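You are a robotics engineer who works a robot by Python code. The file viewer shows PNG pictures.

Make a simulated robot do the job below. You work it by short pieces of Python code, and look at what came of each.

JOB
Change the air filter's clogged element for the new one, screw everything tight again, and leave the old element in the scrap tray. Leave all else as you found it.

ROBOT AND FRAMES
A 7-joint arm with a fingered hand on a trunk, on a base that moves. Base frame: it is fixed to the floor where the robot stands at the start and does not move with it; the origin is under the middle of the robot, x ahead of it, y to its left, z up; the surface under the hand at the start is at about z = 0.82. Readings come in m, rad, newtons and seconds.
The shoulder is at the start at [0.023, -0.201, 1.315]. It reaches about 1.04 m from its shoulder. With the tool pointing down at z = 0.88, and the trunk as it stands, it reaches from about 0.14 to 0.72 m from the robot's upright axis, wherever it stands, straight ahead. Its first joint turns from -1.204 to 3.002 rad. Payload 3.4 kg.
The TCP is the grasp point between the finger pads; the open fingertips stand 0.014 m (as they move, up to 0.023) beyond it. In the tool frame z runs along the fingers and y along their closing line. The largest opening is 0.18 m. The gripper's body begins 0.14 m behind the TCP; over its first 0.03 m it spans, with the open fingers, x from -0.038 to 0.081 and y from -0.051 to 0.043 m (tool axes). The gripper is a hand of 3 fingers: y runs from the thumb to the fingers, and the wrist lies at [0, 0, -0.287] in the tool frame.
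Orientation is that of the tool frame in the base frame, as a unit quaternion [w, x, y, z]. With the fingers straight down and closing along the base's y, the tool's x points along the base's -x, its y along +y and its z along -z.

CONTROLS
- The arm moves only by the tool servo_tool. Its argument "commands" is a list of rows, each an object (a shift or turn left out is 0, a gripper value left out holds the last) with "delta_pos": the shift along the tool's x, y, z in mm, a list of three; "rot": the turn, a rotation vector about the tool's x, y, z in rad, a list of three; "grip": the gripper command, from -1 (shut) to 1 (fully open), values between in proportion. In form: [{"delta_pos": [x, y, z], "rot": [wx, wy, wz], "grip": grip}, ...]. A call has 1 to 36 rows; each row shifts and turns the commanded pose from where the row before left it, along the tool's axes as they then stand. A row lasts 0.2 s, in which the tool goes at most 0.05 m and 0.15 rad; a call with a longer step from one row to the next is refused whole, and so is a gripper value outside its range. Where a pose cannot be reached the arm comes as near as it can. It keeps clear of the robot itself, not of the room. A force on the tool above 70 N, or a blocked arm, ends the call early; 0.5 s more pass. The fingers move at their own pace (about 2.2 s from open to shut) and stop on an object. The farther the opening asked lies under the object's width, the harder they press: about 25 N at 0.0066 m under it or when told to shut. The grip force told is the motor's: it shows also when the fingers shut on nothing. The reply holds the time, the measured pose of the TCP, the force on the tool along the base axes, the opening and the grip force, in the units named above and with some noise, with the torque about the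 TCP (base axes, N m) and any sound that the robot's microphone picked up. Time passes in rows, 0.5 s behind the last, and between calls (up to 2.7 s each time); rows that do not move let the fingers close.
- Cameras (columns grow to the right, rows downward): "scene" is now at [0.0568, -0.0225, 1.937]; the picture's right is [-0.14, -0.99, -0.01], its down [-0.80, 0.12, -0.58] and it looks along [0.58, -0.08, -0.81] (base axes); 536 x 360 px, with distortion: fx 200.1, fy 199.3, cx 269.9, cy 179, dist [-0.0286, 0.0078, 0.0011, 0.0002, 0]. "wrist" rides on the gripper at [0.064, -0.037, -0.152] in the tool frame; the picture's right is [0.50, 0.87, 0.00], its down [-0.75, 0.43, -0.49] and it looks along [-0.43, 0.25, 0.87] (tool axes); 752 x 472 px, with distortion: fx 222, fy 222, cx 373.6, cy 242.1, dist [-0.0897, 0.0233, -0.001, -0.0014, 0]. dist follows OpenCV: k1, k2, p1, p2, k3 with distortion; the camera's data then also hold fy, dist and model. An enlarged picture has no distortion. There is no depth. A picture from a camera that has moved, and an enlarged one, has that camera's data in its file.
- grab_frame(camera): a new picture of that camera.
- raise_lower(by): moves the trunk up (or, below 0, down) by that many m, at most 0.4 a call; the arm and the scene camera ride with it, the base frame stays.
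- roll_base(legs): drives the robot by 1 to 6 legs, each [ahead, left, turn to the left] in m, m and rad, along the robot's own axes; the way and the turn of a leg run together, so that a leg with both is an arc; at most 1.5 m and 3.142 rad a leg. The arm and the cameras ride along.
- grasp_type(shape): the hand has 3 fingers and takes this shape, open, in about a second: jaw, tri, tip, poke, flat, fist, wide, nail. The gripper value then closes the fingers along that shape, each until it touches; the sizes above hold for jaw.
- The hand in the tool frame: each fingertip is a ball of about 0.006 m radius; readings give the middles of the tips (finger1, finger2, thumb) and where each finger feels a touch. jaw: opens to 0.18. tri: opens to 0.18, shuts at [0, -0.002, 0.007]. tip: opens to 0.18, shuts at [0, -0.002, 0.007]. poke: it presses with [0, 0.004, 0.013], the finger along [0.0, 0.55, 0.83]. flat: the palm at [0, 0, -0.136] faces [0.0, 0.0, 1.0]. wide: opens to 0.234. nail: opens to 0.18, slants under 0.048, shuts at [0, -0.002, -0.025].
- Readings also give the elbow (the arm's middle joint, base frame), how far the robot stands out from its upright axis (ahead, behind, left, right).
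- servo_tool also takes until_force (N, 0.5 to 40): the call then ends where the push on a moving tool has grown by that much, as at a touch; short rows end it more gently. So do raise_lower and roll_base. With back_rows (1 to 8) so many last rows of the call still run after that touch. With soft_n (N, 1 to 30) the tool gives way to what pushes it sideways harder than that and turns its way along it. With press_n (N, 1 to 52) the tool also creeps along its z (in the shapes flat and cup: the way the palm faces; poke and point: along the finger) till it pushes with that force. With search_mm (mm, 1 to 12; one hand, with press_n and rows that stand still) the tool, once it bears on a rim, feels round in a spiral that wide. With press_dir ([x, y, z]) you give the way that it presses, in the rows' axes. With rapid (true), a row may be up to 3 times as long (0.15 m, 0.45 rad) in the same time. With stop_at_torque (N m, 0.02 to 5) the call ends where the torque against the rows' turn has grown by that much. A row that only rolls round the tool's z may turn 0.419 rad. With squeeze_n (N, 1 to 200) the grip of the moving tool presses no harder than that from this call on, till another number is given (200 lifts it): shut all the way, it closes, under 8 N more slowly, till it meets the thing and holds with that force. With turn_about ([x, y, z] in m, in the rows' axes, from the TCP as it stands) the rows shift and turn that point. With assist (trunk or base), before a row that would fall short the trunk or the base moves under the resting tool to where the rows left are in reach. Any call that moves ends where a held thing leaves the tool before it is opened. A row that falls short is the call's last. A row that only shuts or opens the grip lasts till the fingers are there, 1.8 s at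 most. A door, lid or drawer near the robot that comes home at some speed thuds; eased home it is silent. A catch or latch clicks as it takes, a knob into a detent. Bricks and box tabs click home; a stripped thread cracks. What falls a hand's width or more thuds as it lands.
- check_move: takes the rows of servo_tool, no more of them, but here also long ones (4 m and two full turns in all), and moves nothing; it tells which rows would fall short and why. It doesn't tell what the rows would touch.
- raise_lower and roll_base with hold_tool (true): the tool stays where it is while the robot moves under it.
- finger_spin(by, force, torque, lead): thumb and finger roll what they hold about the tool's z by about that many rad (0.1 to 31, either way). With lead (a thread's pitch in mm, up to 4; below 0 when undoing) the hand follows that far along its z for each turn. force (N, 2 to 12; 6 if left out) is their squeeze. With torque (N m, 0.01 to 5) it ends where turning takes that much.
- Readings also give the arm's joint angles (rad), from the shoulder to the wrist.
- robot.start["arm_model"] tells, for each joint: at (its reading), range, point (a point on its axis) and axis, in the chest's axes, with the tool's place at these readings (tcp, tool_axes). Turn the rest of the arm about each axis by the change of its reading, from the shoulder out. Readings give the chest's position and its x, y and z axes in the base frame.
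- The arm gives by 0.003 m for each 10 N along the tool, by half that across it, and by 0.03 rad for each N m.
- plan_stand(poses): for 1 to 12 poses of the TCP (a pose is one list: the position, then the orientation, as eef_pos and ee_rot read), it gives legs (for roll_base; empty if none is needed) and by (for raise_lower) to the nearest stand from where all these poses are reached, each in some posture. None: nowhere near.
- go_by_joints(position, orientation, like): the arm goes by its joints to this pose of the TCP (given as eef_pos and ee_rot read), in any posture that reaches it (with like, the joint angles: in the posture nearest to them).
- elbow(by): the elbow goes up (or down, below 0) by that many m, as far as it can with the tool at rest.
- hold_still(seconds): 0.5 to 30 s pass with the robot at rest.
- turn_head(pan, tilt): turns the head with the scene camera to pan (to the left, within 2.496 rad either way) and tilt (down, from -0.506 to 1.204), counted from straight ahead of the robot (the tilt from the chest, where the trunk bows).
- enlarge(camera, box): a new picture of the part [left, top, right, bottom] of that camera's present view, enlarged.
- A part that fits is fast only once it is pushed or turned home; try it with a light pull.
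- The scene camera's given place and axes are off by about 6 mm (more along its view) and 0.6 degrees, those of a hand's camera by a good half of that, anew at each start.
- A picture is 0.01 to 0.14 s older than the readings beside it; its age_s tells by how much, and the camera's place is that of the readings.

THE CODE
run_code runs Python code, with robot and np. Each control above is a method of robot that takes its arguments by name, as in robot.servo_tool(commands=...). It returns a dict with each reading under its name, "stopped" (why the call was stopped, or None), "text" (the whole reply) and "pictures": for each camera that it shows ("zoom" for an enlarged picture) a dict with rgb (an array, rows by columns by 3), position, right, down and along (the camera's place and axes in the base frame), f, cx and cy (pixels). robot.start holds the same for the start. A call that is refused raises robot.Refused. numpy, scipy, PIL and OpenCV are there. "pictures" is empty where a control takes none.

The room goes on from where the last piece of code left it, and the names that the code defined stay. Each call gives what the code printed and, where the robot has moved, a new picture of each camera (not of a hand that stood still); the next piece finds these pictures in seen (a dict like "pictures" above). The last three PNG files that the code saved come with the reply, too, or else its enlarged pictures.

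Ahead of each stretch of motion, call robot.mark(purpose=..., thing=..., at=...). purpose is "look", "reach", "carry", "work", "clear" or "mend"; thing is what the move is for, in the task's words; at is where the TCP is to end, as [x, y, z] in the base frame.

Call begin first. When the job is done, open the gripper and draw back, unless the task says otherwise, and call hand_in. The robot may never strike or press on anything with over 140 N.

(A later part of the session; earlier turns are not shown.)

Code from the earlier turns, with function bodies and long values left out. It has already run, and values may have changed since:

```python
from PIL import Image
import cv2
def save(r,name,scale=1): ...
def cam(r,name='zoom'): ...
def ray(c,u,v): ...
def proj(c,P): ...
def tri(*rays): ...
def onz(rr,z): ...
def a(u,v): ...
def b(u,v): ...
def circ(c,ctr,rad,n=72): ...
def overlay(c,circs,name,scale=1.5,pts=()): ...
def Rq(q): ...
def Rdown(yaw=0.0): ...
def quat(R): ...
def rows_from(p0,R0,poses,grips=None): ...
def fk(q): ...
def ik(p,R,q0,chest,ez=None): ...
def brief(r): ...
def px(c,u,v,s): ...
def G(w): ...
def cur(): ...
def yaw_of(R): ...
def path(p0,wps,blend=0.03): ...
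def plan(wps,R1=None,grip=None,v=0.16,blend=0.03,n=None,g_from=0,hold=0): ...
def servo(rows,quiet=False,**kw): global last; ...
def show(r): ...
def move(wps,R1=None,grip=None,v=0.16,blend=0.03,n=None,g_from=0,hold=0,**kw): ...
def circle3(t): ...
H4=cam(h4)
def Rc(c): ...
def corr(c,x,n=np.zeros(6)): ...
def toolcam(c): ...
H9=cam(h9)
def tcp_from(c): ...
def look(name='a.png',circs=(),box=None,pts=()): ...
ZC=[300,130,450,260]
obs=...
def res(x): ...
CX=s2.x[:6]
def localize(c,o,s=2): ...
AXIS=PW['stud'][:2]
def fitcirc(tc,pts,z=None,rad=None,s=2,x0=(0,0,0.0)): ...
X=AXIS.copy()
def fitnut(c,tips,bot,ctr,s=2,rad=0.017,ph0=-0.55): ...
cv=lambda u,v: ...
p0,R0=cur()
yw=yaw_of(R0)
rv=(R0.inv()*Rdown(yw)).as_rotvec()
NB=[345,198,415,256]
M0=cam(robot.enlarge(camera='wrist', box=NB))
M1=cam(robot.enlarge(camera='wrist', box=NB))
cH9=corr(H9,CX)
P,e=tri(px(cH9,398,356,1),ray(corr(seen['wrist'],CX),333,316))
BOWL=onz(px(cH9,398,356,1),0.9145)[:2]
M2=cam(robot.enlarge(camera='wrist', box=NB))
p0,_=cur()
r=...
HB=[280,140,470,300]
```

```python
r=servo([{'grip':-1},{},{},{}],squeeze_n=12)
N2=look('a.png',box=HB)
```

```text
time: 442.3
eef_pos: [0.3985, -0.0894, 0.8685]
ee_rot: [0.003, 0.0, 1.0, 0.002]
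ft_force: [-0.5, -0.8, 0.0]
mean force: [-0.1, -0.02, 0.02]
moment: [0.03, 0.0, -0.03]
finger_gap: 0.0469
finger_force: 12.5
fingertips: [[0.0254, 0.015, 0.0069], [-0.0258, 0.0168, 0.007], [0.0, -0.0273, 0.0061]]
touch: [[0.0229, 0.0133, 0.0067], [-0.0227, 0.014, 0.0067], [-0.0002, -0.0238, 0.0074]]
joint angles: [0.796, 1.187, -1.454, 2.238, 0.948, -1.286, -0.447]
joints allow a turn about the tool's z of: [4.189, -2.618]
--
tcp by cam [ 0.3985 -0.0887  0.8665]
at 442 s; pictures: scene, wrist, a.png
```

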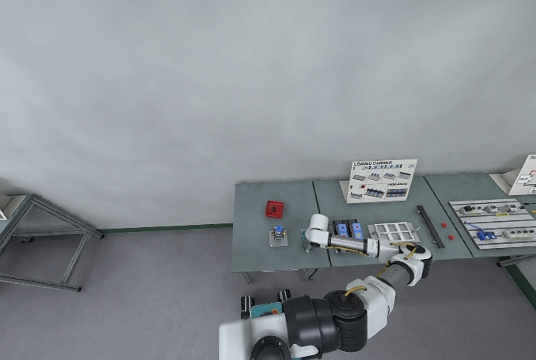

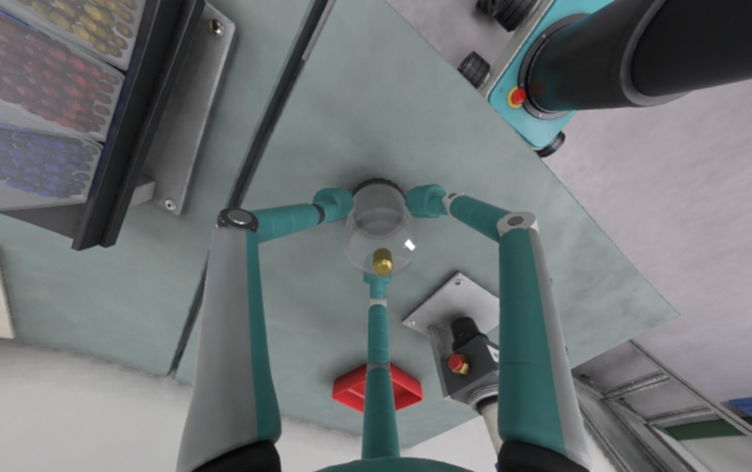

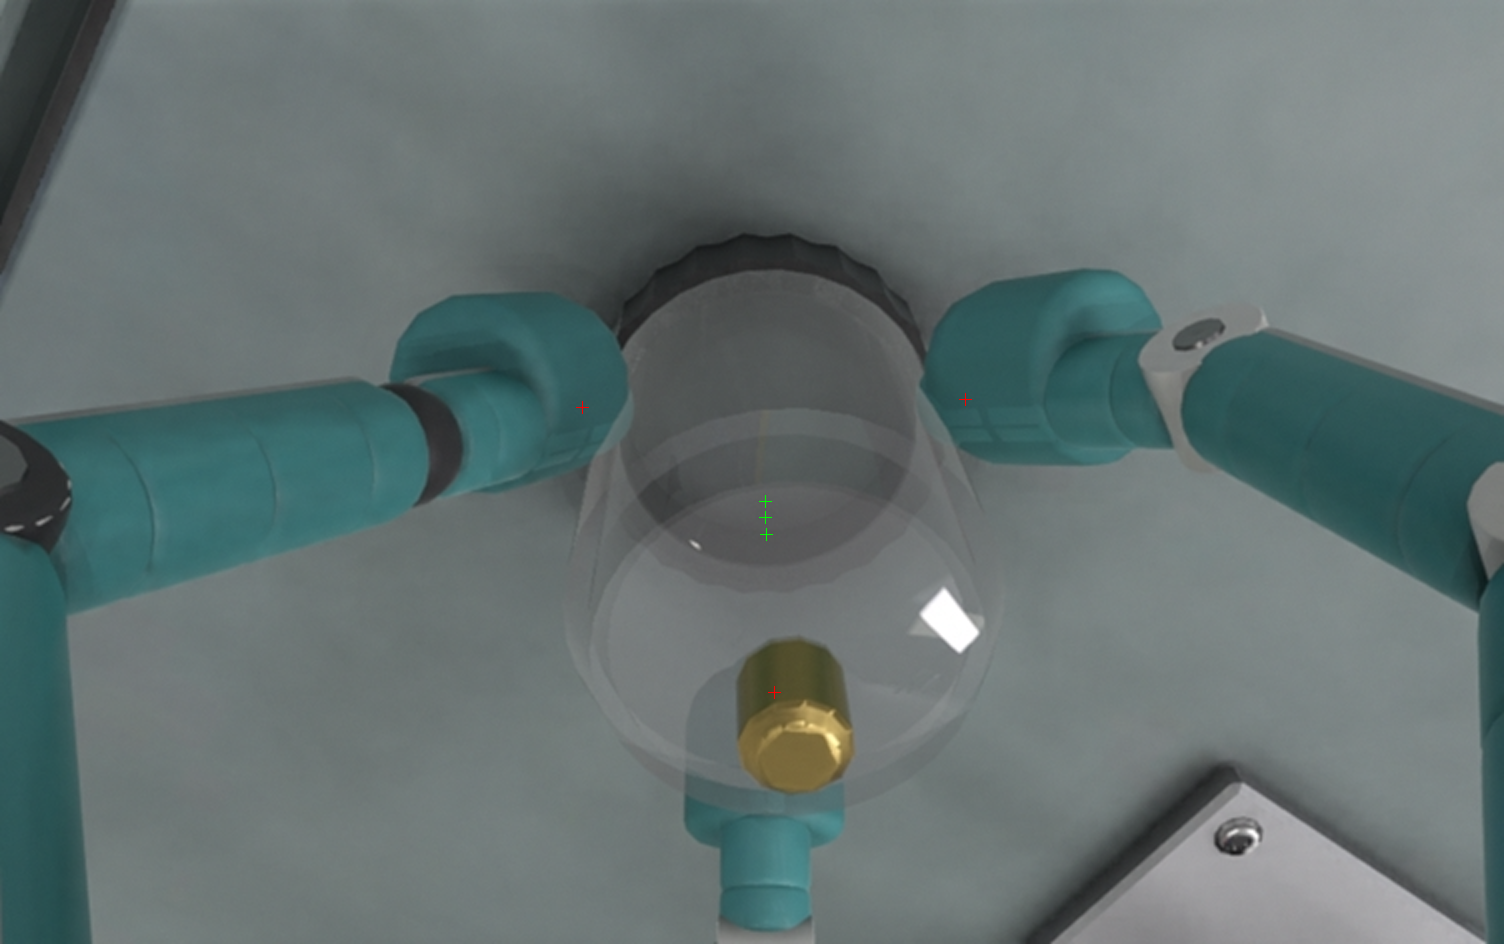

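```python
robot.mark(purpose='carry',thing='filter bowl onto its neck',at=[*X,0.972])
p0,_=cur()
tgt=X+np.array([-0.0002,-0.0018])
r=move([[p0[0],p0[1],0.98],[0.435,-0.01,1.058],[*tgt,1.058],[*tgt,0.99]],Rdown(0),v=0.14,blend=0.025)
N3=look('a.png',box=ZC)
N3b=cam(robot.enlarge(camera='wrist', box=HB));Image.fromarray(N3b['rgb']).resize((1504,944),Image.BICUBIC).save('b.png')
```

```text
time: 446.9
eef_pos: [0.4722, 0.0757, 0.9895]
ee_rot: [-0.002, 0.0, 1.0, -0.002]
ft_force: [0.1, 0.1, -0.7]
moment: [-0.06, -0.04, 0.0]
finger_gap: 0.0464
finger_force: 12.1
fingertips: [[0.0254, 0.015, 0.0069], [-0.0267, 0.0166, 0.0067], [0.0004, -0.0275, 0.0071]]
touch: [[0.0219, 0.0126, 0.0072], [-0.0236, 0.0144, 0.0068], [0.0001, -0.0236, 0.007]]
joint angles: [1.077, 0.768, -1.367, 2.192, 1.197, -1.658, -0.201]
joints allow a turn about the tool's z of: [3.316, -2.793]
--
tcp by cam [0.4718 0.0755 0.9877]
at 447 s; pictures: scene, wrist, a.png, b.png
```

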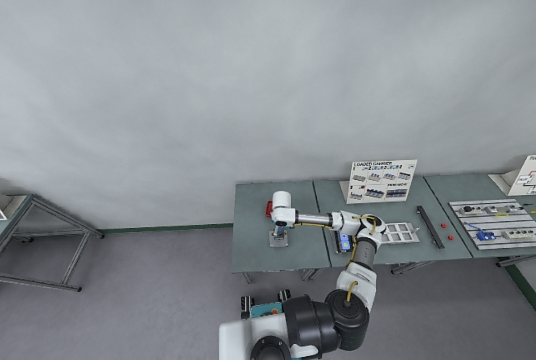

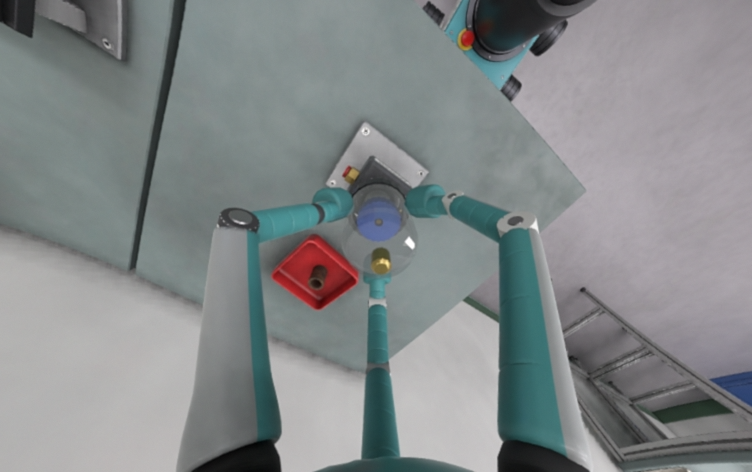

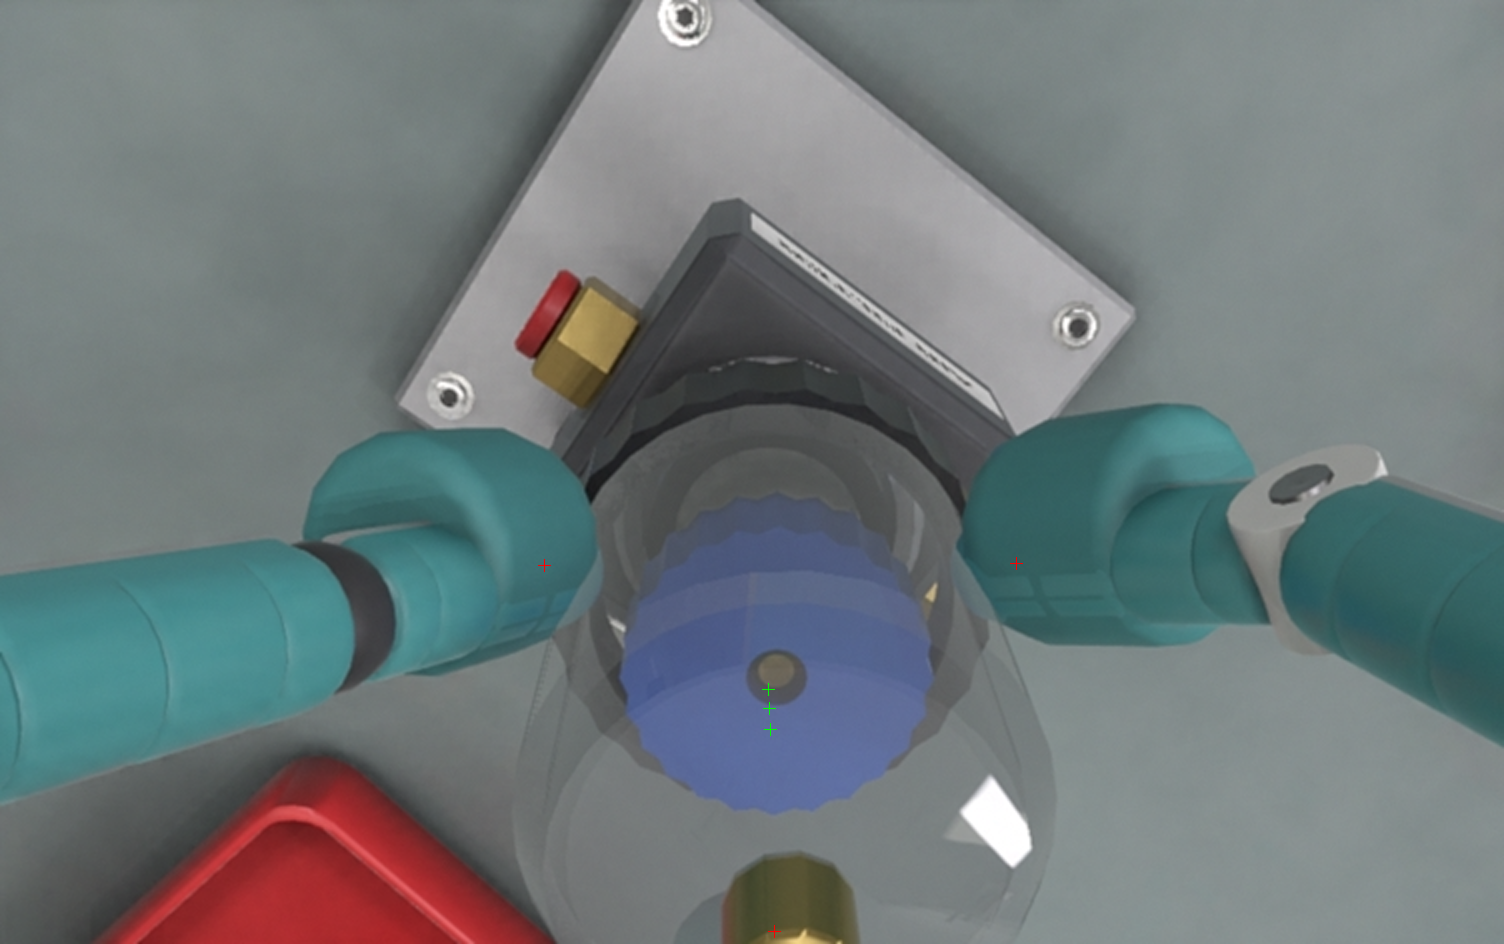

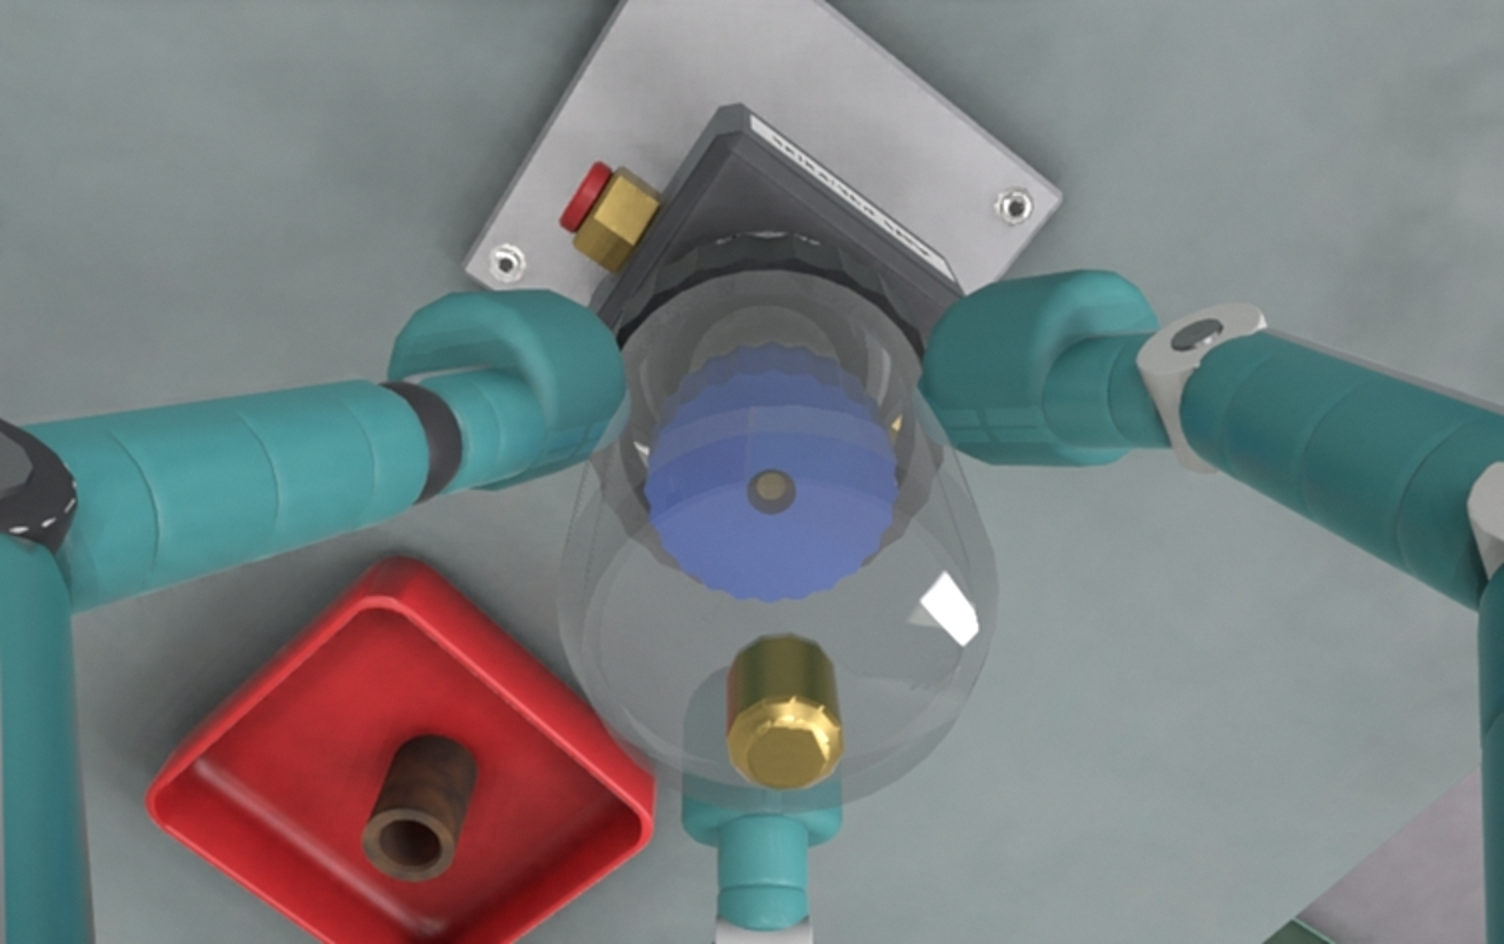

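```python
pH,RH,_=localize(H4,obs[4][2]);print('H4',pH,'axis in tool at rim',RH.inv().apply(np.array([*AXIS,0.92])-pH))
pT,RT,cK=localize(N3,dict(NR=(685,17),NL=(1078,327),FR=(449,396),lab=(751,213),nut=(777,677),stud=(776,669)));print(pT,quat(RT))
ax=RT.inv().apply(np.array([*AXIS,0.93])-pT);print('axis in tool',ax)
t4=corr(toolcam(H4),CX);t3=corr(toolcam(N3b),CX)
print('brass',onz(px(t4,773,742,2),-0.048),onz(px(t3,786,751,2),-0.048))
print('edge',onz(px(t4,762,262,2),0.032),onz(px(t3,770,270,2),0.032))
im=np.hstack([cv2.resize(c['rgb'][95:320,280:490],None,fx=3.5,fy=3.5,interpolation=cv2.INTER_CUBIC) for c in (H4,N3b)])
Image.fromarray(np.clip(im.astype(float)*1.7,0,255).astype(np.uint8)).save('a.png')
```

```text
H4 [0.4716 0.0771 0.9647] axis in tool at rim [-0.0004 -0.      0.0447]
[0.4723 0.0761 0.9878] [-0.001742347221804797, -0.0012507573316725186, 0.9999946728845307, -0.0024604948316033284]
axis in tool [0.     0.0013 0.0578]
brass [-0.0003 -0.0001 -0.048 ] [-0.0006  0.0015 -0.048 ]
edge [ 0.0221 -0.013   0.032 ] [ 0.0217 -0.0114  0.032 ]
at 447 s; pictures: a.png
```

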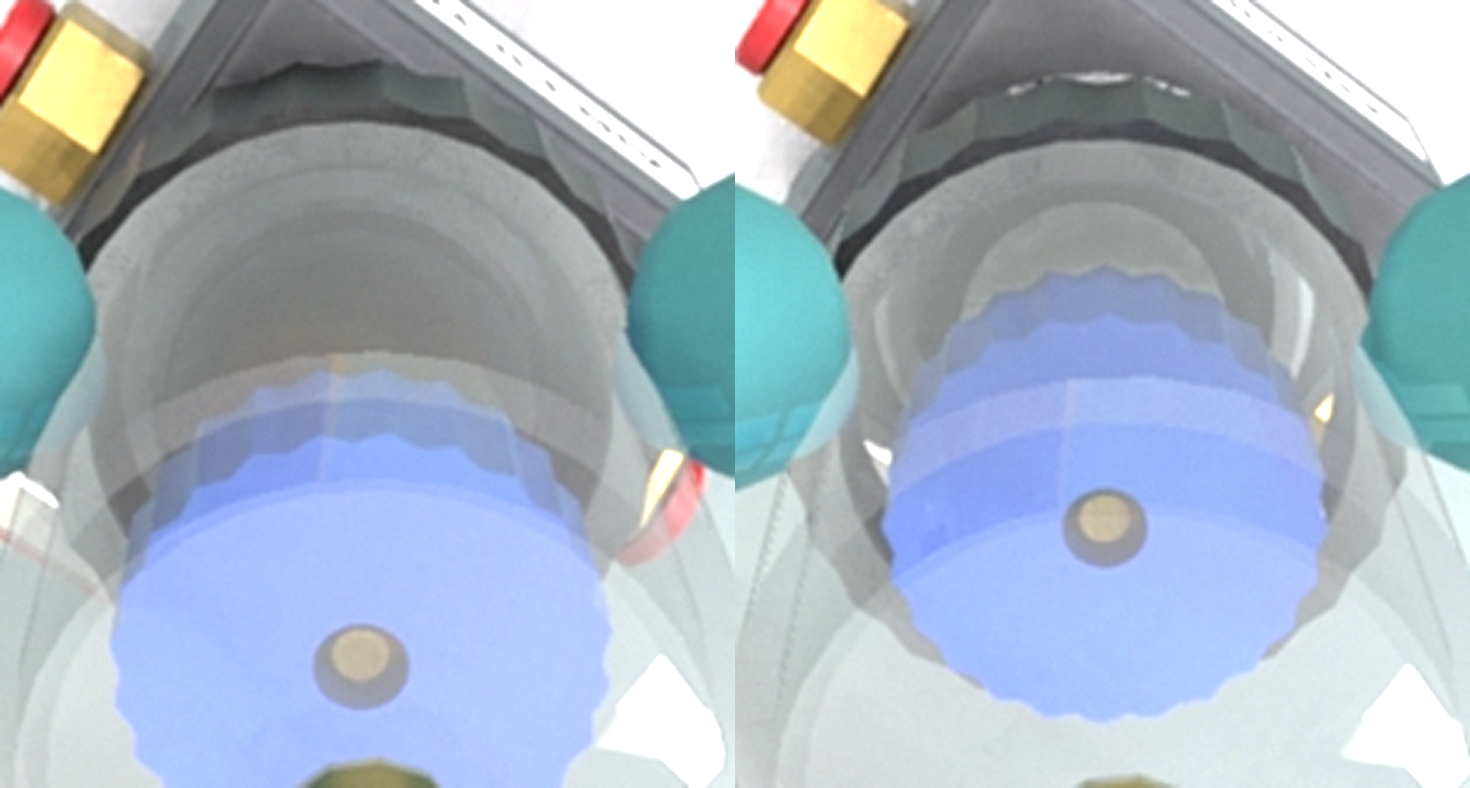

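```python
rows=[{'delta_pos':[0.6,-0.3,2]}]+[{'delta_pos':[0,0,2]}]*3+[{'delta_pos':[0,0,1.3]}]*14
r=servo(rows,until_force=3.0)
N4=look('a.png',box=HB)
```

```text
time: 449.9
eef_pos: [0.4711, 0.0751, 0.9724]
ee_rot: [-0.001, 0.0, 1.0, -0.002]
ft_force: [-1.2, 0.1, 0.6]
moment: [0.0, -0.06, -0.02]
finger_gap: 0.0464
finger_force: 12.1
fingertips: [[0.0258, 0.0139, 0.0069], [-0.0258, 0.0153, 0.0074], [0.0004, -0.0275, 0.0071]]
touch: [[0.0223, 0.0138, 0.0062], [-0.0229, 0.0142, 0.0056], [-0.0001, -0.025, 0.0069]]
joint angles: [1.052, 0.768, -1.382, 2.18, 1.164, -1.637, -0.208]
joints allow a turn about the tool's z of: [3.316, -2.793]
stopped in row 13: the force on the tool changed by as much as was asked; the commanded pose now lies on the row's line, as far along as the tool got
--
tcp by cam [0.4703 0.0761 0.9713]
at 450 s; pictures: scene, wrist, a.png
```

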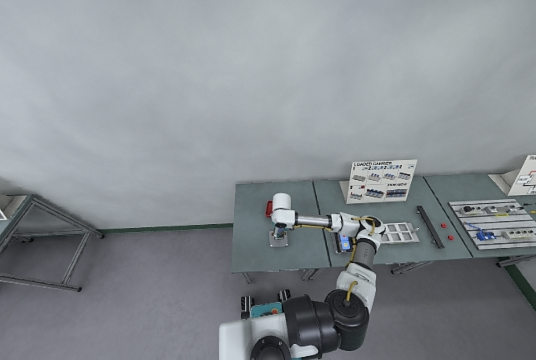

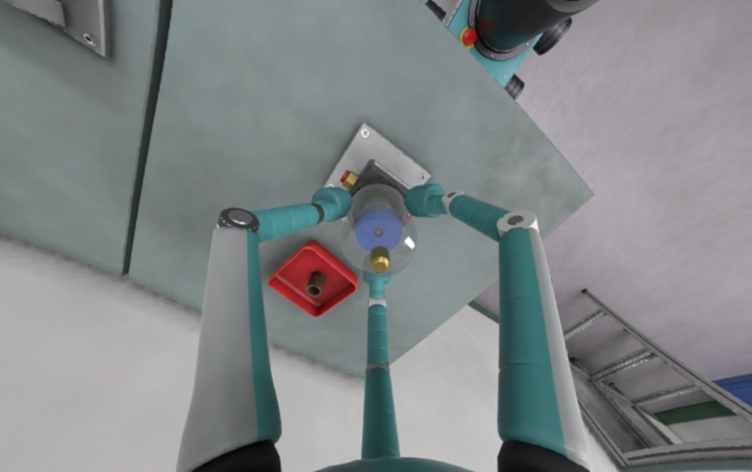

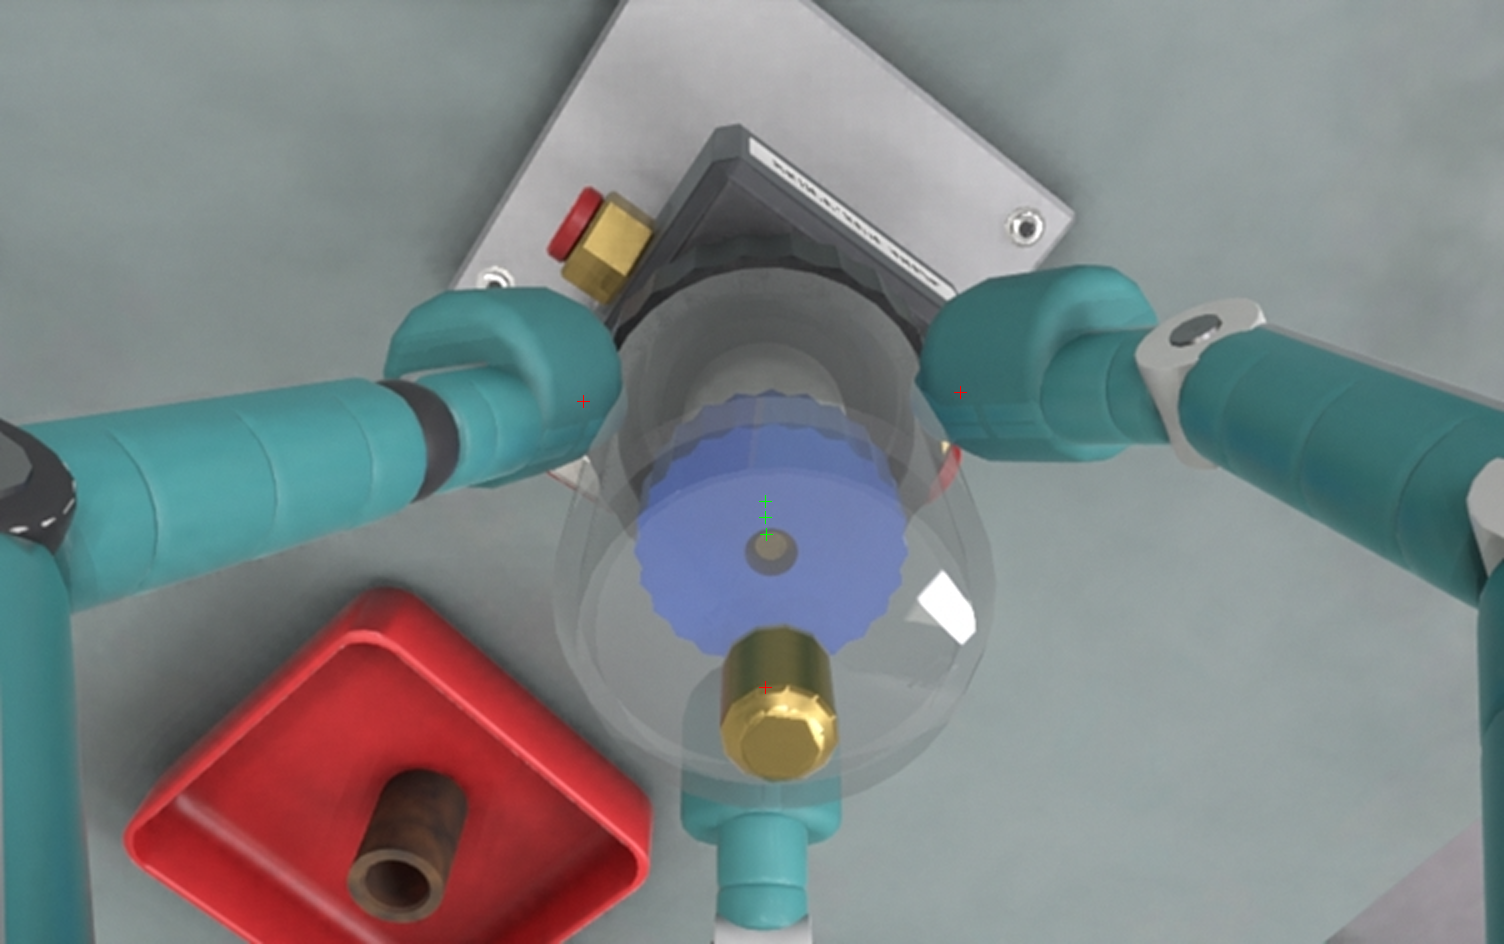

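```python
robot.mark(purpose='work',thing='screw the filter bowl tight',at=[*X,0.966])
r=robot.finger_spin(by=26,force=10,torque=0.5,lead=2.0);last=r;show(r)
N5=look('a.png',box=HB)
```

```text
time: 512.9
eef_pos: [0.471, 0.0773, 0.966]
ee_rot: [-0.005, 0.996, 0.09, 0.001]
ft_force: [-0.2, 0.1, 0.2]
mean force: [-0.55, 0.0, -0.42]
moment: [0.03, -0.01, 0.02]
finger_gap: 0.0607
finger_force: 0.0
fingertips: [[0.0314, 0.0174, 0.0072], [-0.0312, 0.0198, 0.0079], [0.0009, -0.0359, 0.0066]]
joint angles: [0.571, 0.536, -0.833, 2.15, 0.869, -2.012, 2.51]
fingers rolled: 18.675
strokes: 7
--
tcp by cam [0.4708 0.0776 0.9641]
at 513 s; pictures: scene, wrist, a.png
```

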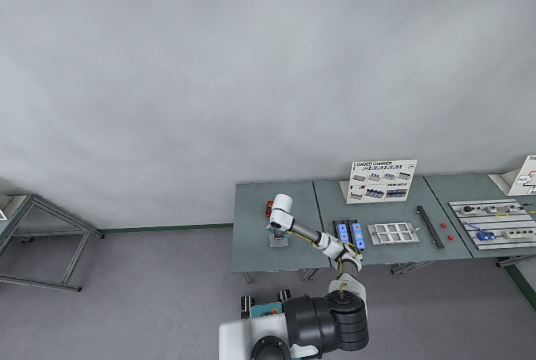

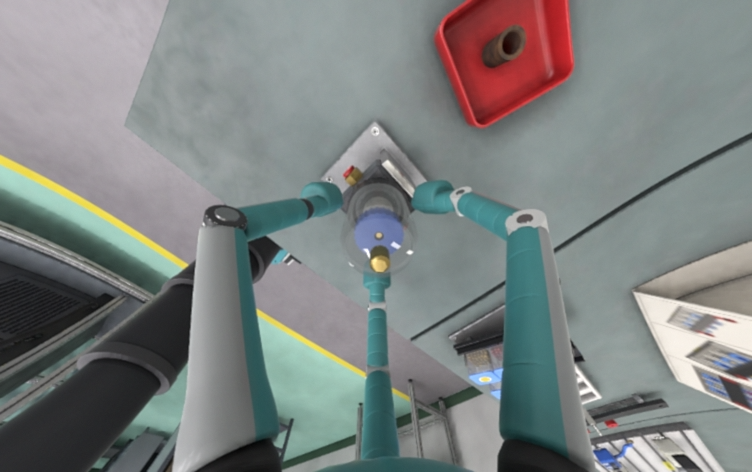

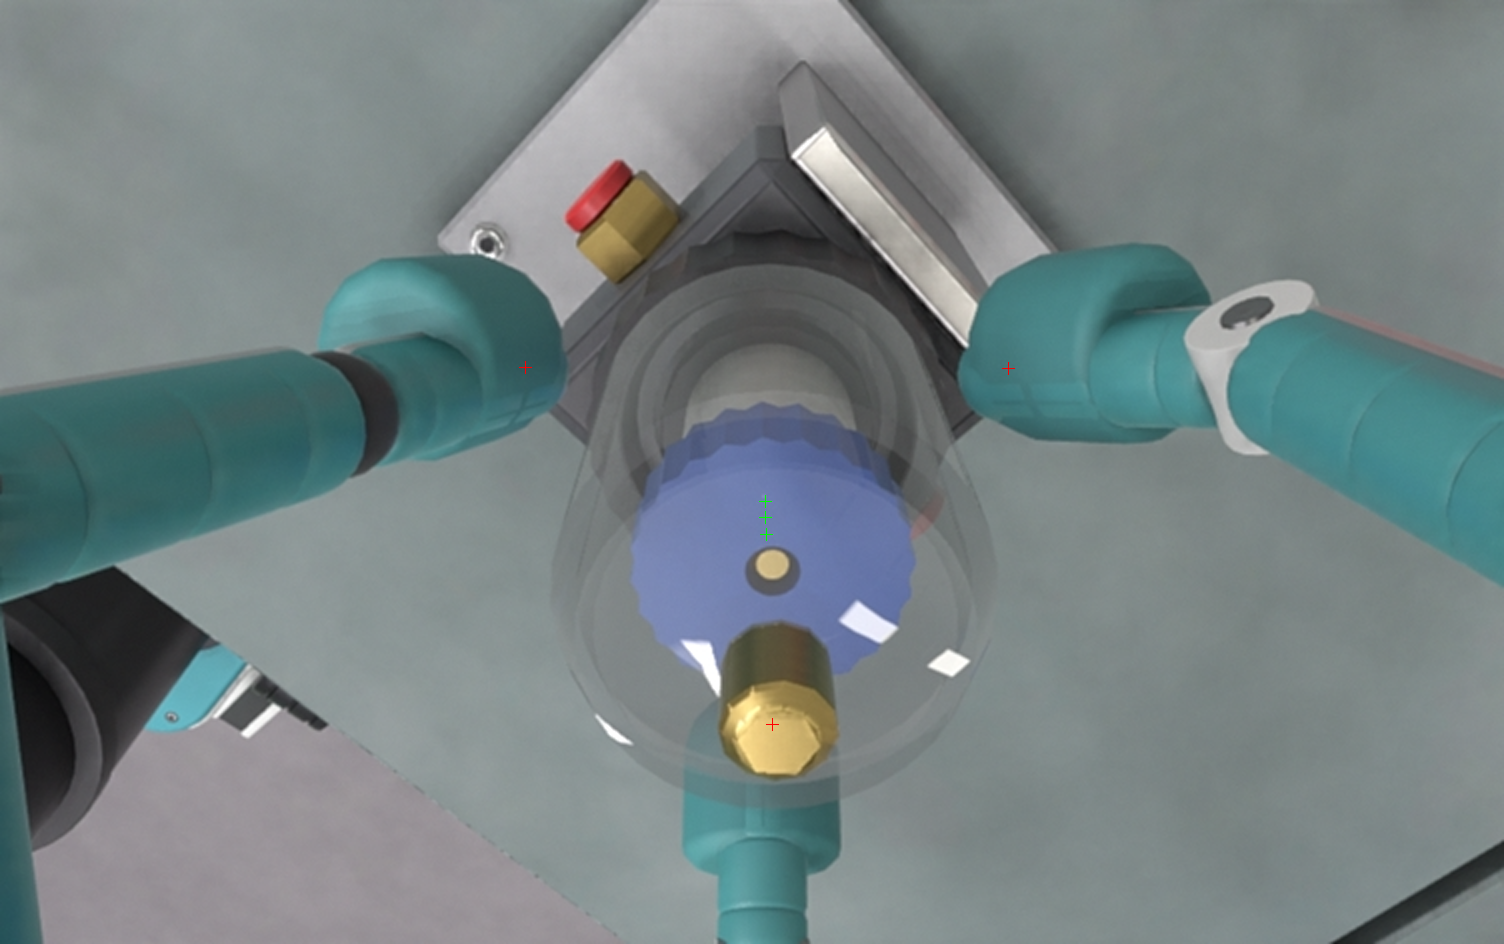

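```python
p0,R0=cur();yw=yaw_of(R0);print(yw)
rv=(R0.inv()*Rdown(yw)).as_rotvec();print(rv)
rows=[{'rot':[float(rv[0]),float(rv[1]),-0.12]}]+[{'rot':[0,0,-0.3]}]*7+[{'rot':[0,0,-0.12]},{},{'grip':-1},{},{},{}]
r=servo(rows,squeeze_n=200)
O0=look('b.png',box=HB);y0=yaw_of(cur()[1]);print(y0)
r=servo([{'rot':[0,0,0.05]}]*36,stop_at_torque=0.5)
O1=look('a.png',box=HB);print(yaw_of(cur()[1])-y0)
```

```text
-2.9613227874886983
[-0.0098 -0.0029 -0.    ]
time: 516.7
eef_pos: [0.4711, 0.0776, 0.9651]
ee_rot: [0.001, 0.306, 0.952, 0.0]
ft_force: [0.3, -0.9, -0.5]
mean force: [0.36, -0.44, 0.34]
moment: [0.06, -0.04, 0.02]
finger_gap: 0.0483
finger_force: 24.9
fingertips: [[0.0253, 0.0145, 0.0068], [-0.0249, 0.0155, 0.0067], [0.0008, -0.029, 0.0057]]
touch: [[0.0223, 0.0124, 0.0074], [-0.0222, 0.0142, 0.0075], [0.0002, -0.026, 0.0058]]
joint angles: [1.004, 0.759, -1.351, 2.173, 1.129, -1.646, 0.4]
joints allow a turn about the tool's z of: [2.793, -3.491]
--
tcp by cam [0.4719 0.0769 0.9643]
-0.6219963511552384
time: 519.6
eef_pos: [0.4709, 0.0777, 0.965]
ee_rot: [0.001, 0.463, 0.886, 0.002]
ft_force: [1.5, -1.3, 0.4]
moment: [0.04, -0.09, 0.45]
finger_gap: 0.0483
finger_force: 24.7
fingertips: [[0.025, 0.0158, 0.0071], [-0.024, 0.0171, 0.007], [0.0008, -0.029, 0.0057]]
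touch: [[0.0214, 0.0123, 0.0075], [-0.0221, 0.0151, 0.0076], [-0.0007, -0.0254, 0.0055]]
joint angles: [0.981, 0.757, -1.323, 2.176, 1.119, -1.662, 0.735]
joints allow a turn about the tool's z of: [2.443, -3.84]
stopped in row 9: the torque grew by the amount asked; the commanded pose is now the measured one
--
tcp by cam [0.4712 0.0782 0.9639]
-0.34108757181599625
at 520 s; pictures: scene, wrist, b.png, a.png
```

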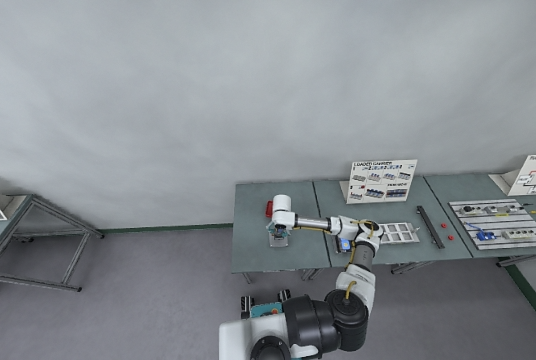

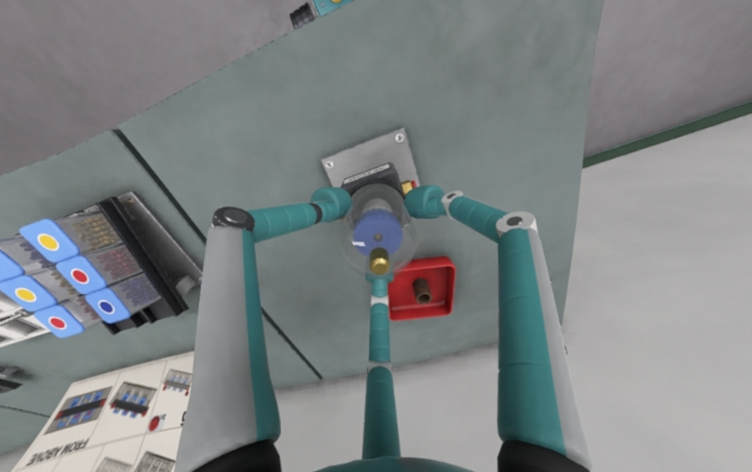

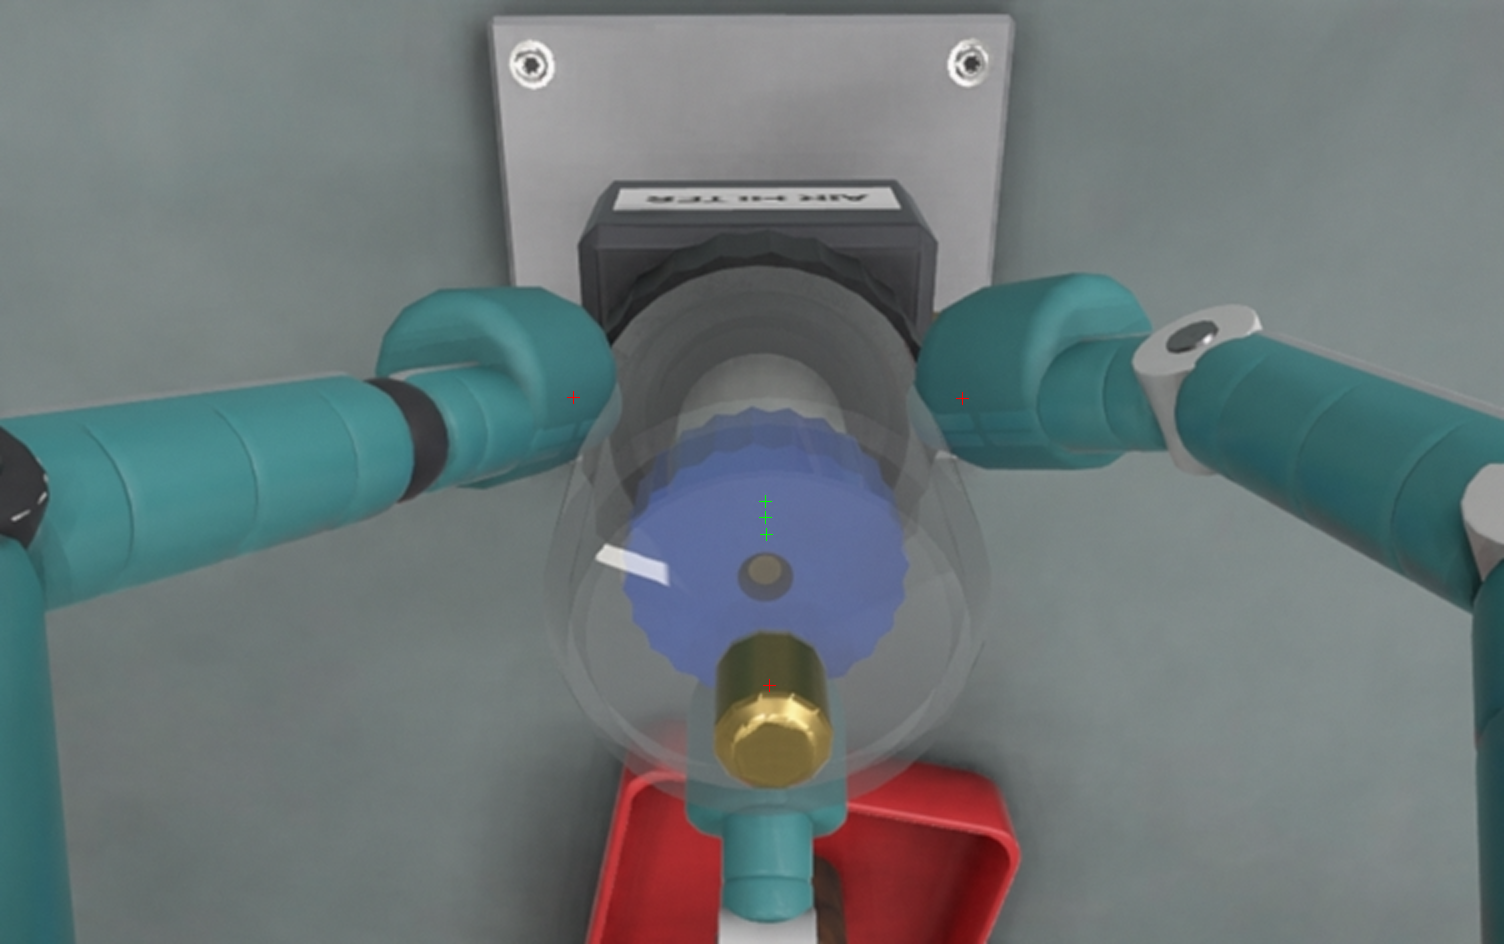

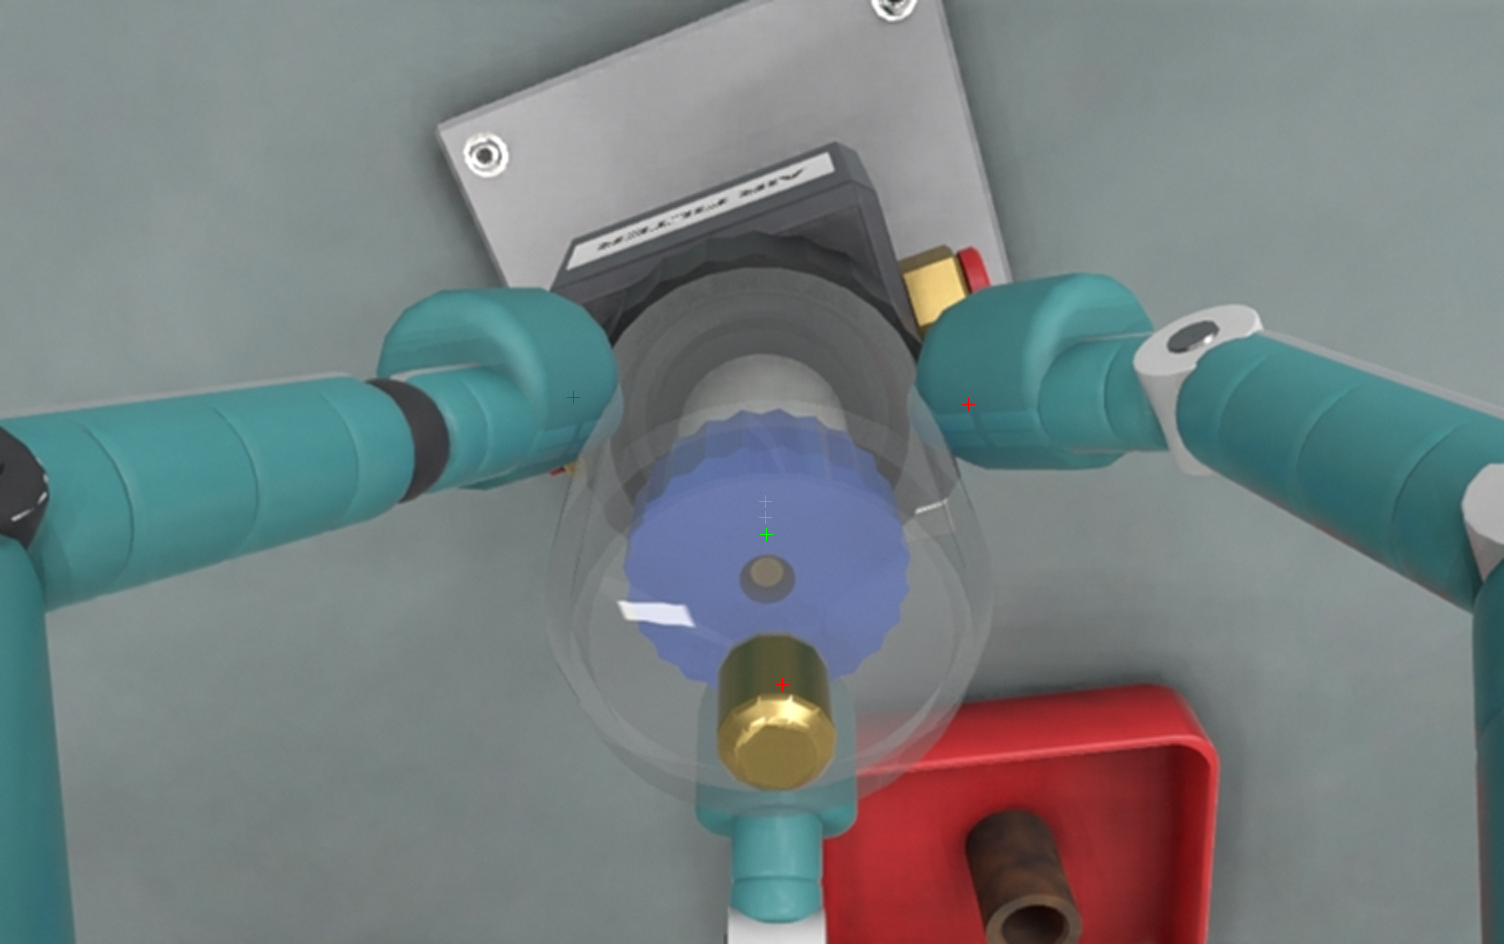

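```python
def topview(c,o,z,half,res_=600,gain=1.0):
    p,R,cc=localize(c,o)
    g=np.linspace(half,-half,res_)
    PX,PY=np.meshgrid(g,g,indexing='ij')
    Pw=np.stack([AXIS[0]+PX,AXIS[1]+PY,np.full_like(PX,z)],-1)-cc['position']
    dz=Pw@cc['along'];u=cc['cx']+cc['f']*(Pw@cc['right'])/dz;v=cc['cy']+cc['f']*(Pw@cc['down'])/dz
    im=cv2.remap(np.ascontiguousarray(c['rgb']),u.astype(np.float32),v.astype(np.float32),cv2.INTER_CUBIC)
    return np.clip(im*gain,0,255).astype(np.uint8)
oO1=dict(nut=(767,578),stud=(766,571),NR=(485,155),NL=(895,1))
oO1=dict(nut=(767,578),stud=(766,571),NR=(485,155))
oO0=dict(nut=(765,576),stud=(764,569),NR=(532,65),NL=(970,64))
V=[(H4,obs[4][2]),(O0,oO0),(O1,oO1)]
top=np.hstack([topview(c,o,1.0125,0.008,500) for c,o in V])
ring=np.hstack([topview(c,o,0.918,0.036,500,1.8) for c,o in V])
Image.fromarray(np.vstack([top,ring])).save('a.png')
```

```text
at 520 s; pictures: a.png
```

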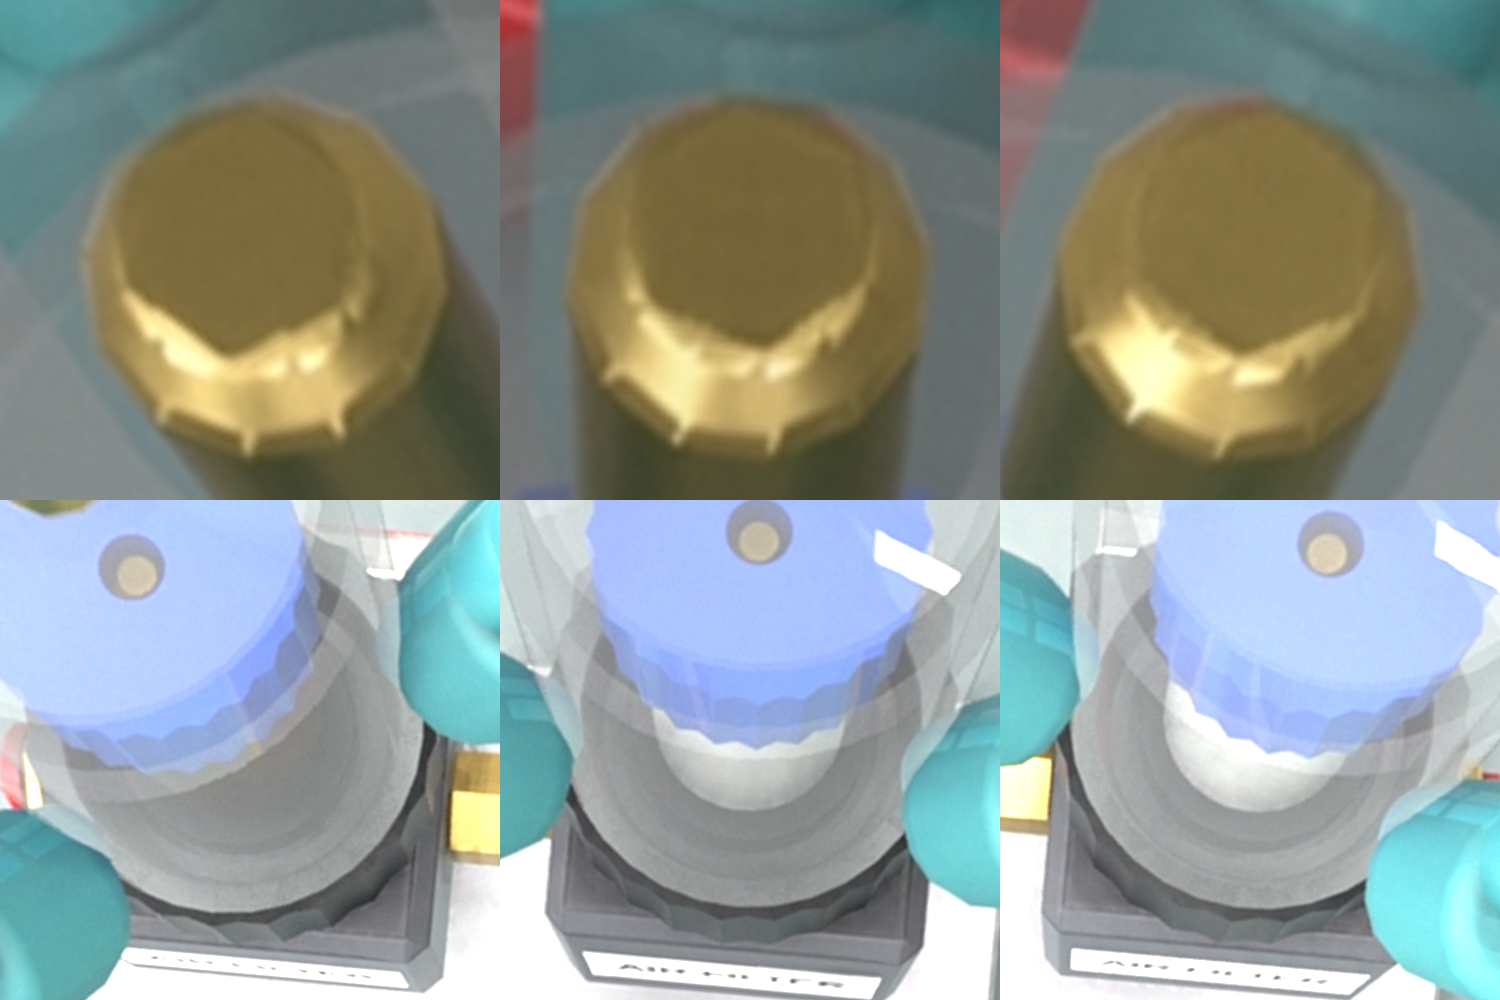

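```python
y0=yaw_of(cur()[1])
r=servo([{'rot':[0,0,0.02]}]*16,stop_at_torque=0.25)
O2=look('a.png',box=HB);print(yaw_of(cur()[1])-y0)
```

```text
time: 520.8
eef_pos: [0.4711, 0.0777, 0.9649]
ee_rot: [0.001, 0.471, 0.882, 0.002]
ft_force: [1.4, -1.2, 0.0]
moment: [0.01, -0.05, 0.64]
finger_gap: 0.0483
finger_force: 24.4
fingertips: [[0.0254, 0.0143, 0.0071], [-0.024, 0.0171, 0.007], [0.0008, -0.029, 0.0057]]
touch: [[0.0218, 0.0132, 0.0073], [-0.0221, 0.0155, 0.0074], [0.0003, -0.0254, 0.0055]]
joint angles: [0.977, 0.754, -1.321, 2.176, 1.117, -1.665, 0.752]
joints allow a turn about the tool's z of: [2.443, -3.84]
stopped in row 4: the torque grew by the amount asked; the commanded pose is now the measured one
--
tcp by cam [0.4711 0.0776 0.9645]
-0.01788798789439494
at 521 s; pictures: scene, wrist, a.png
```

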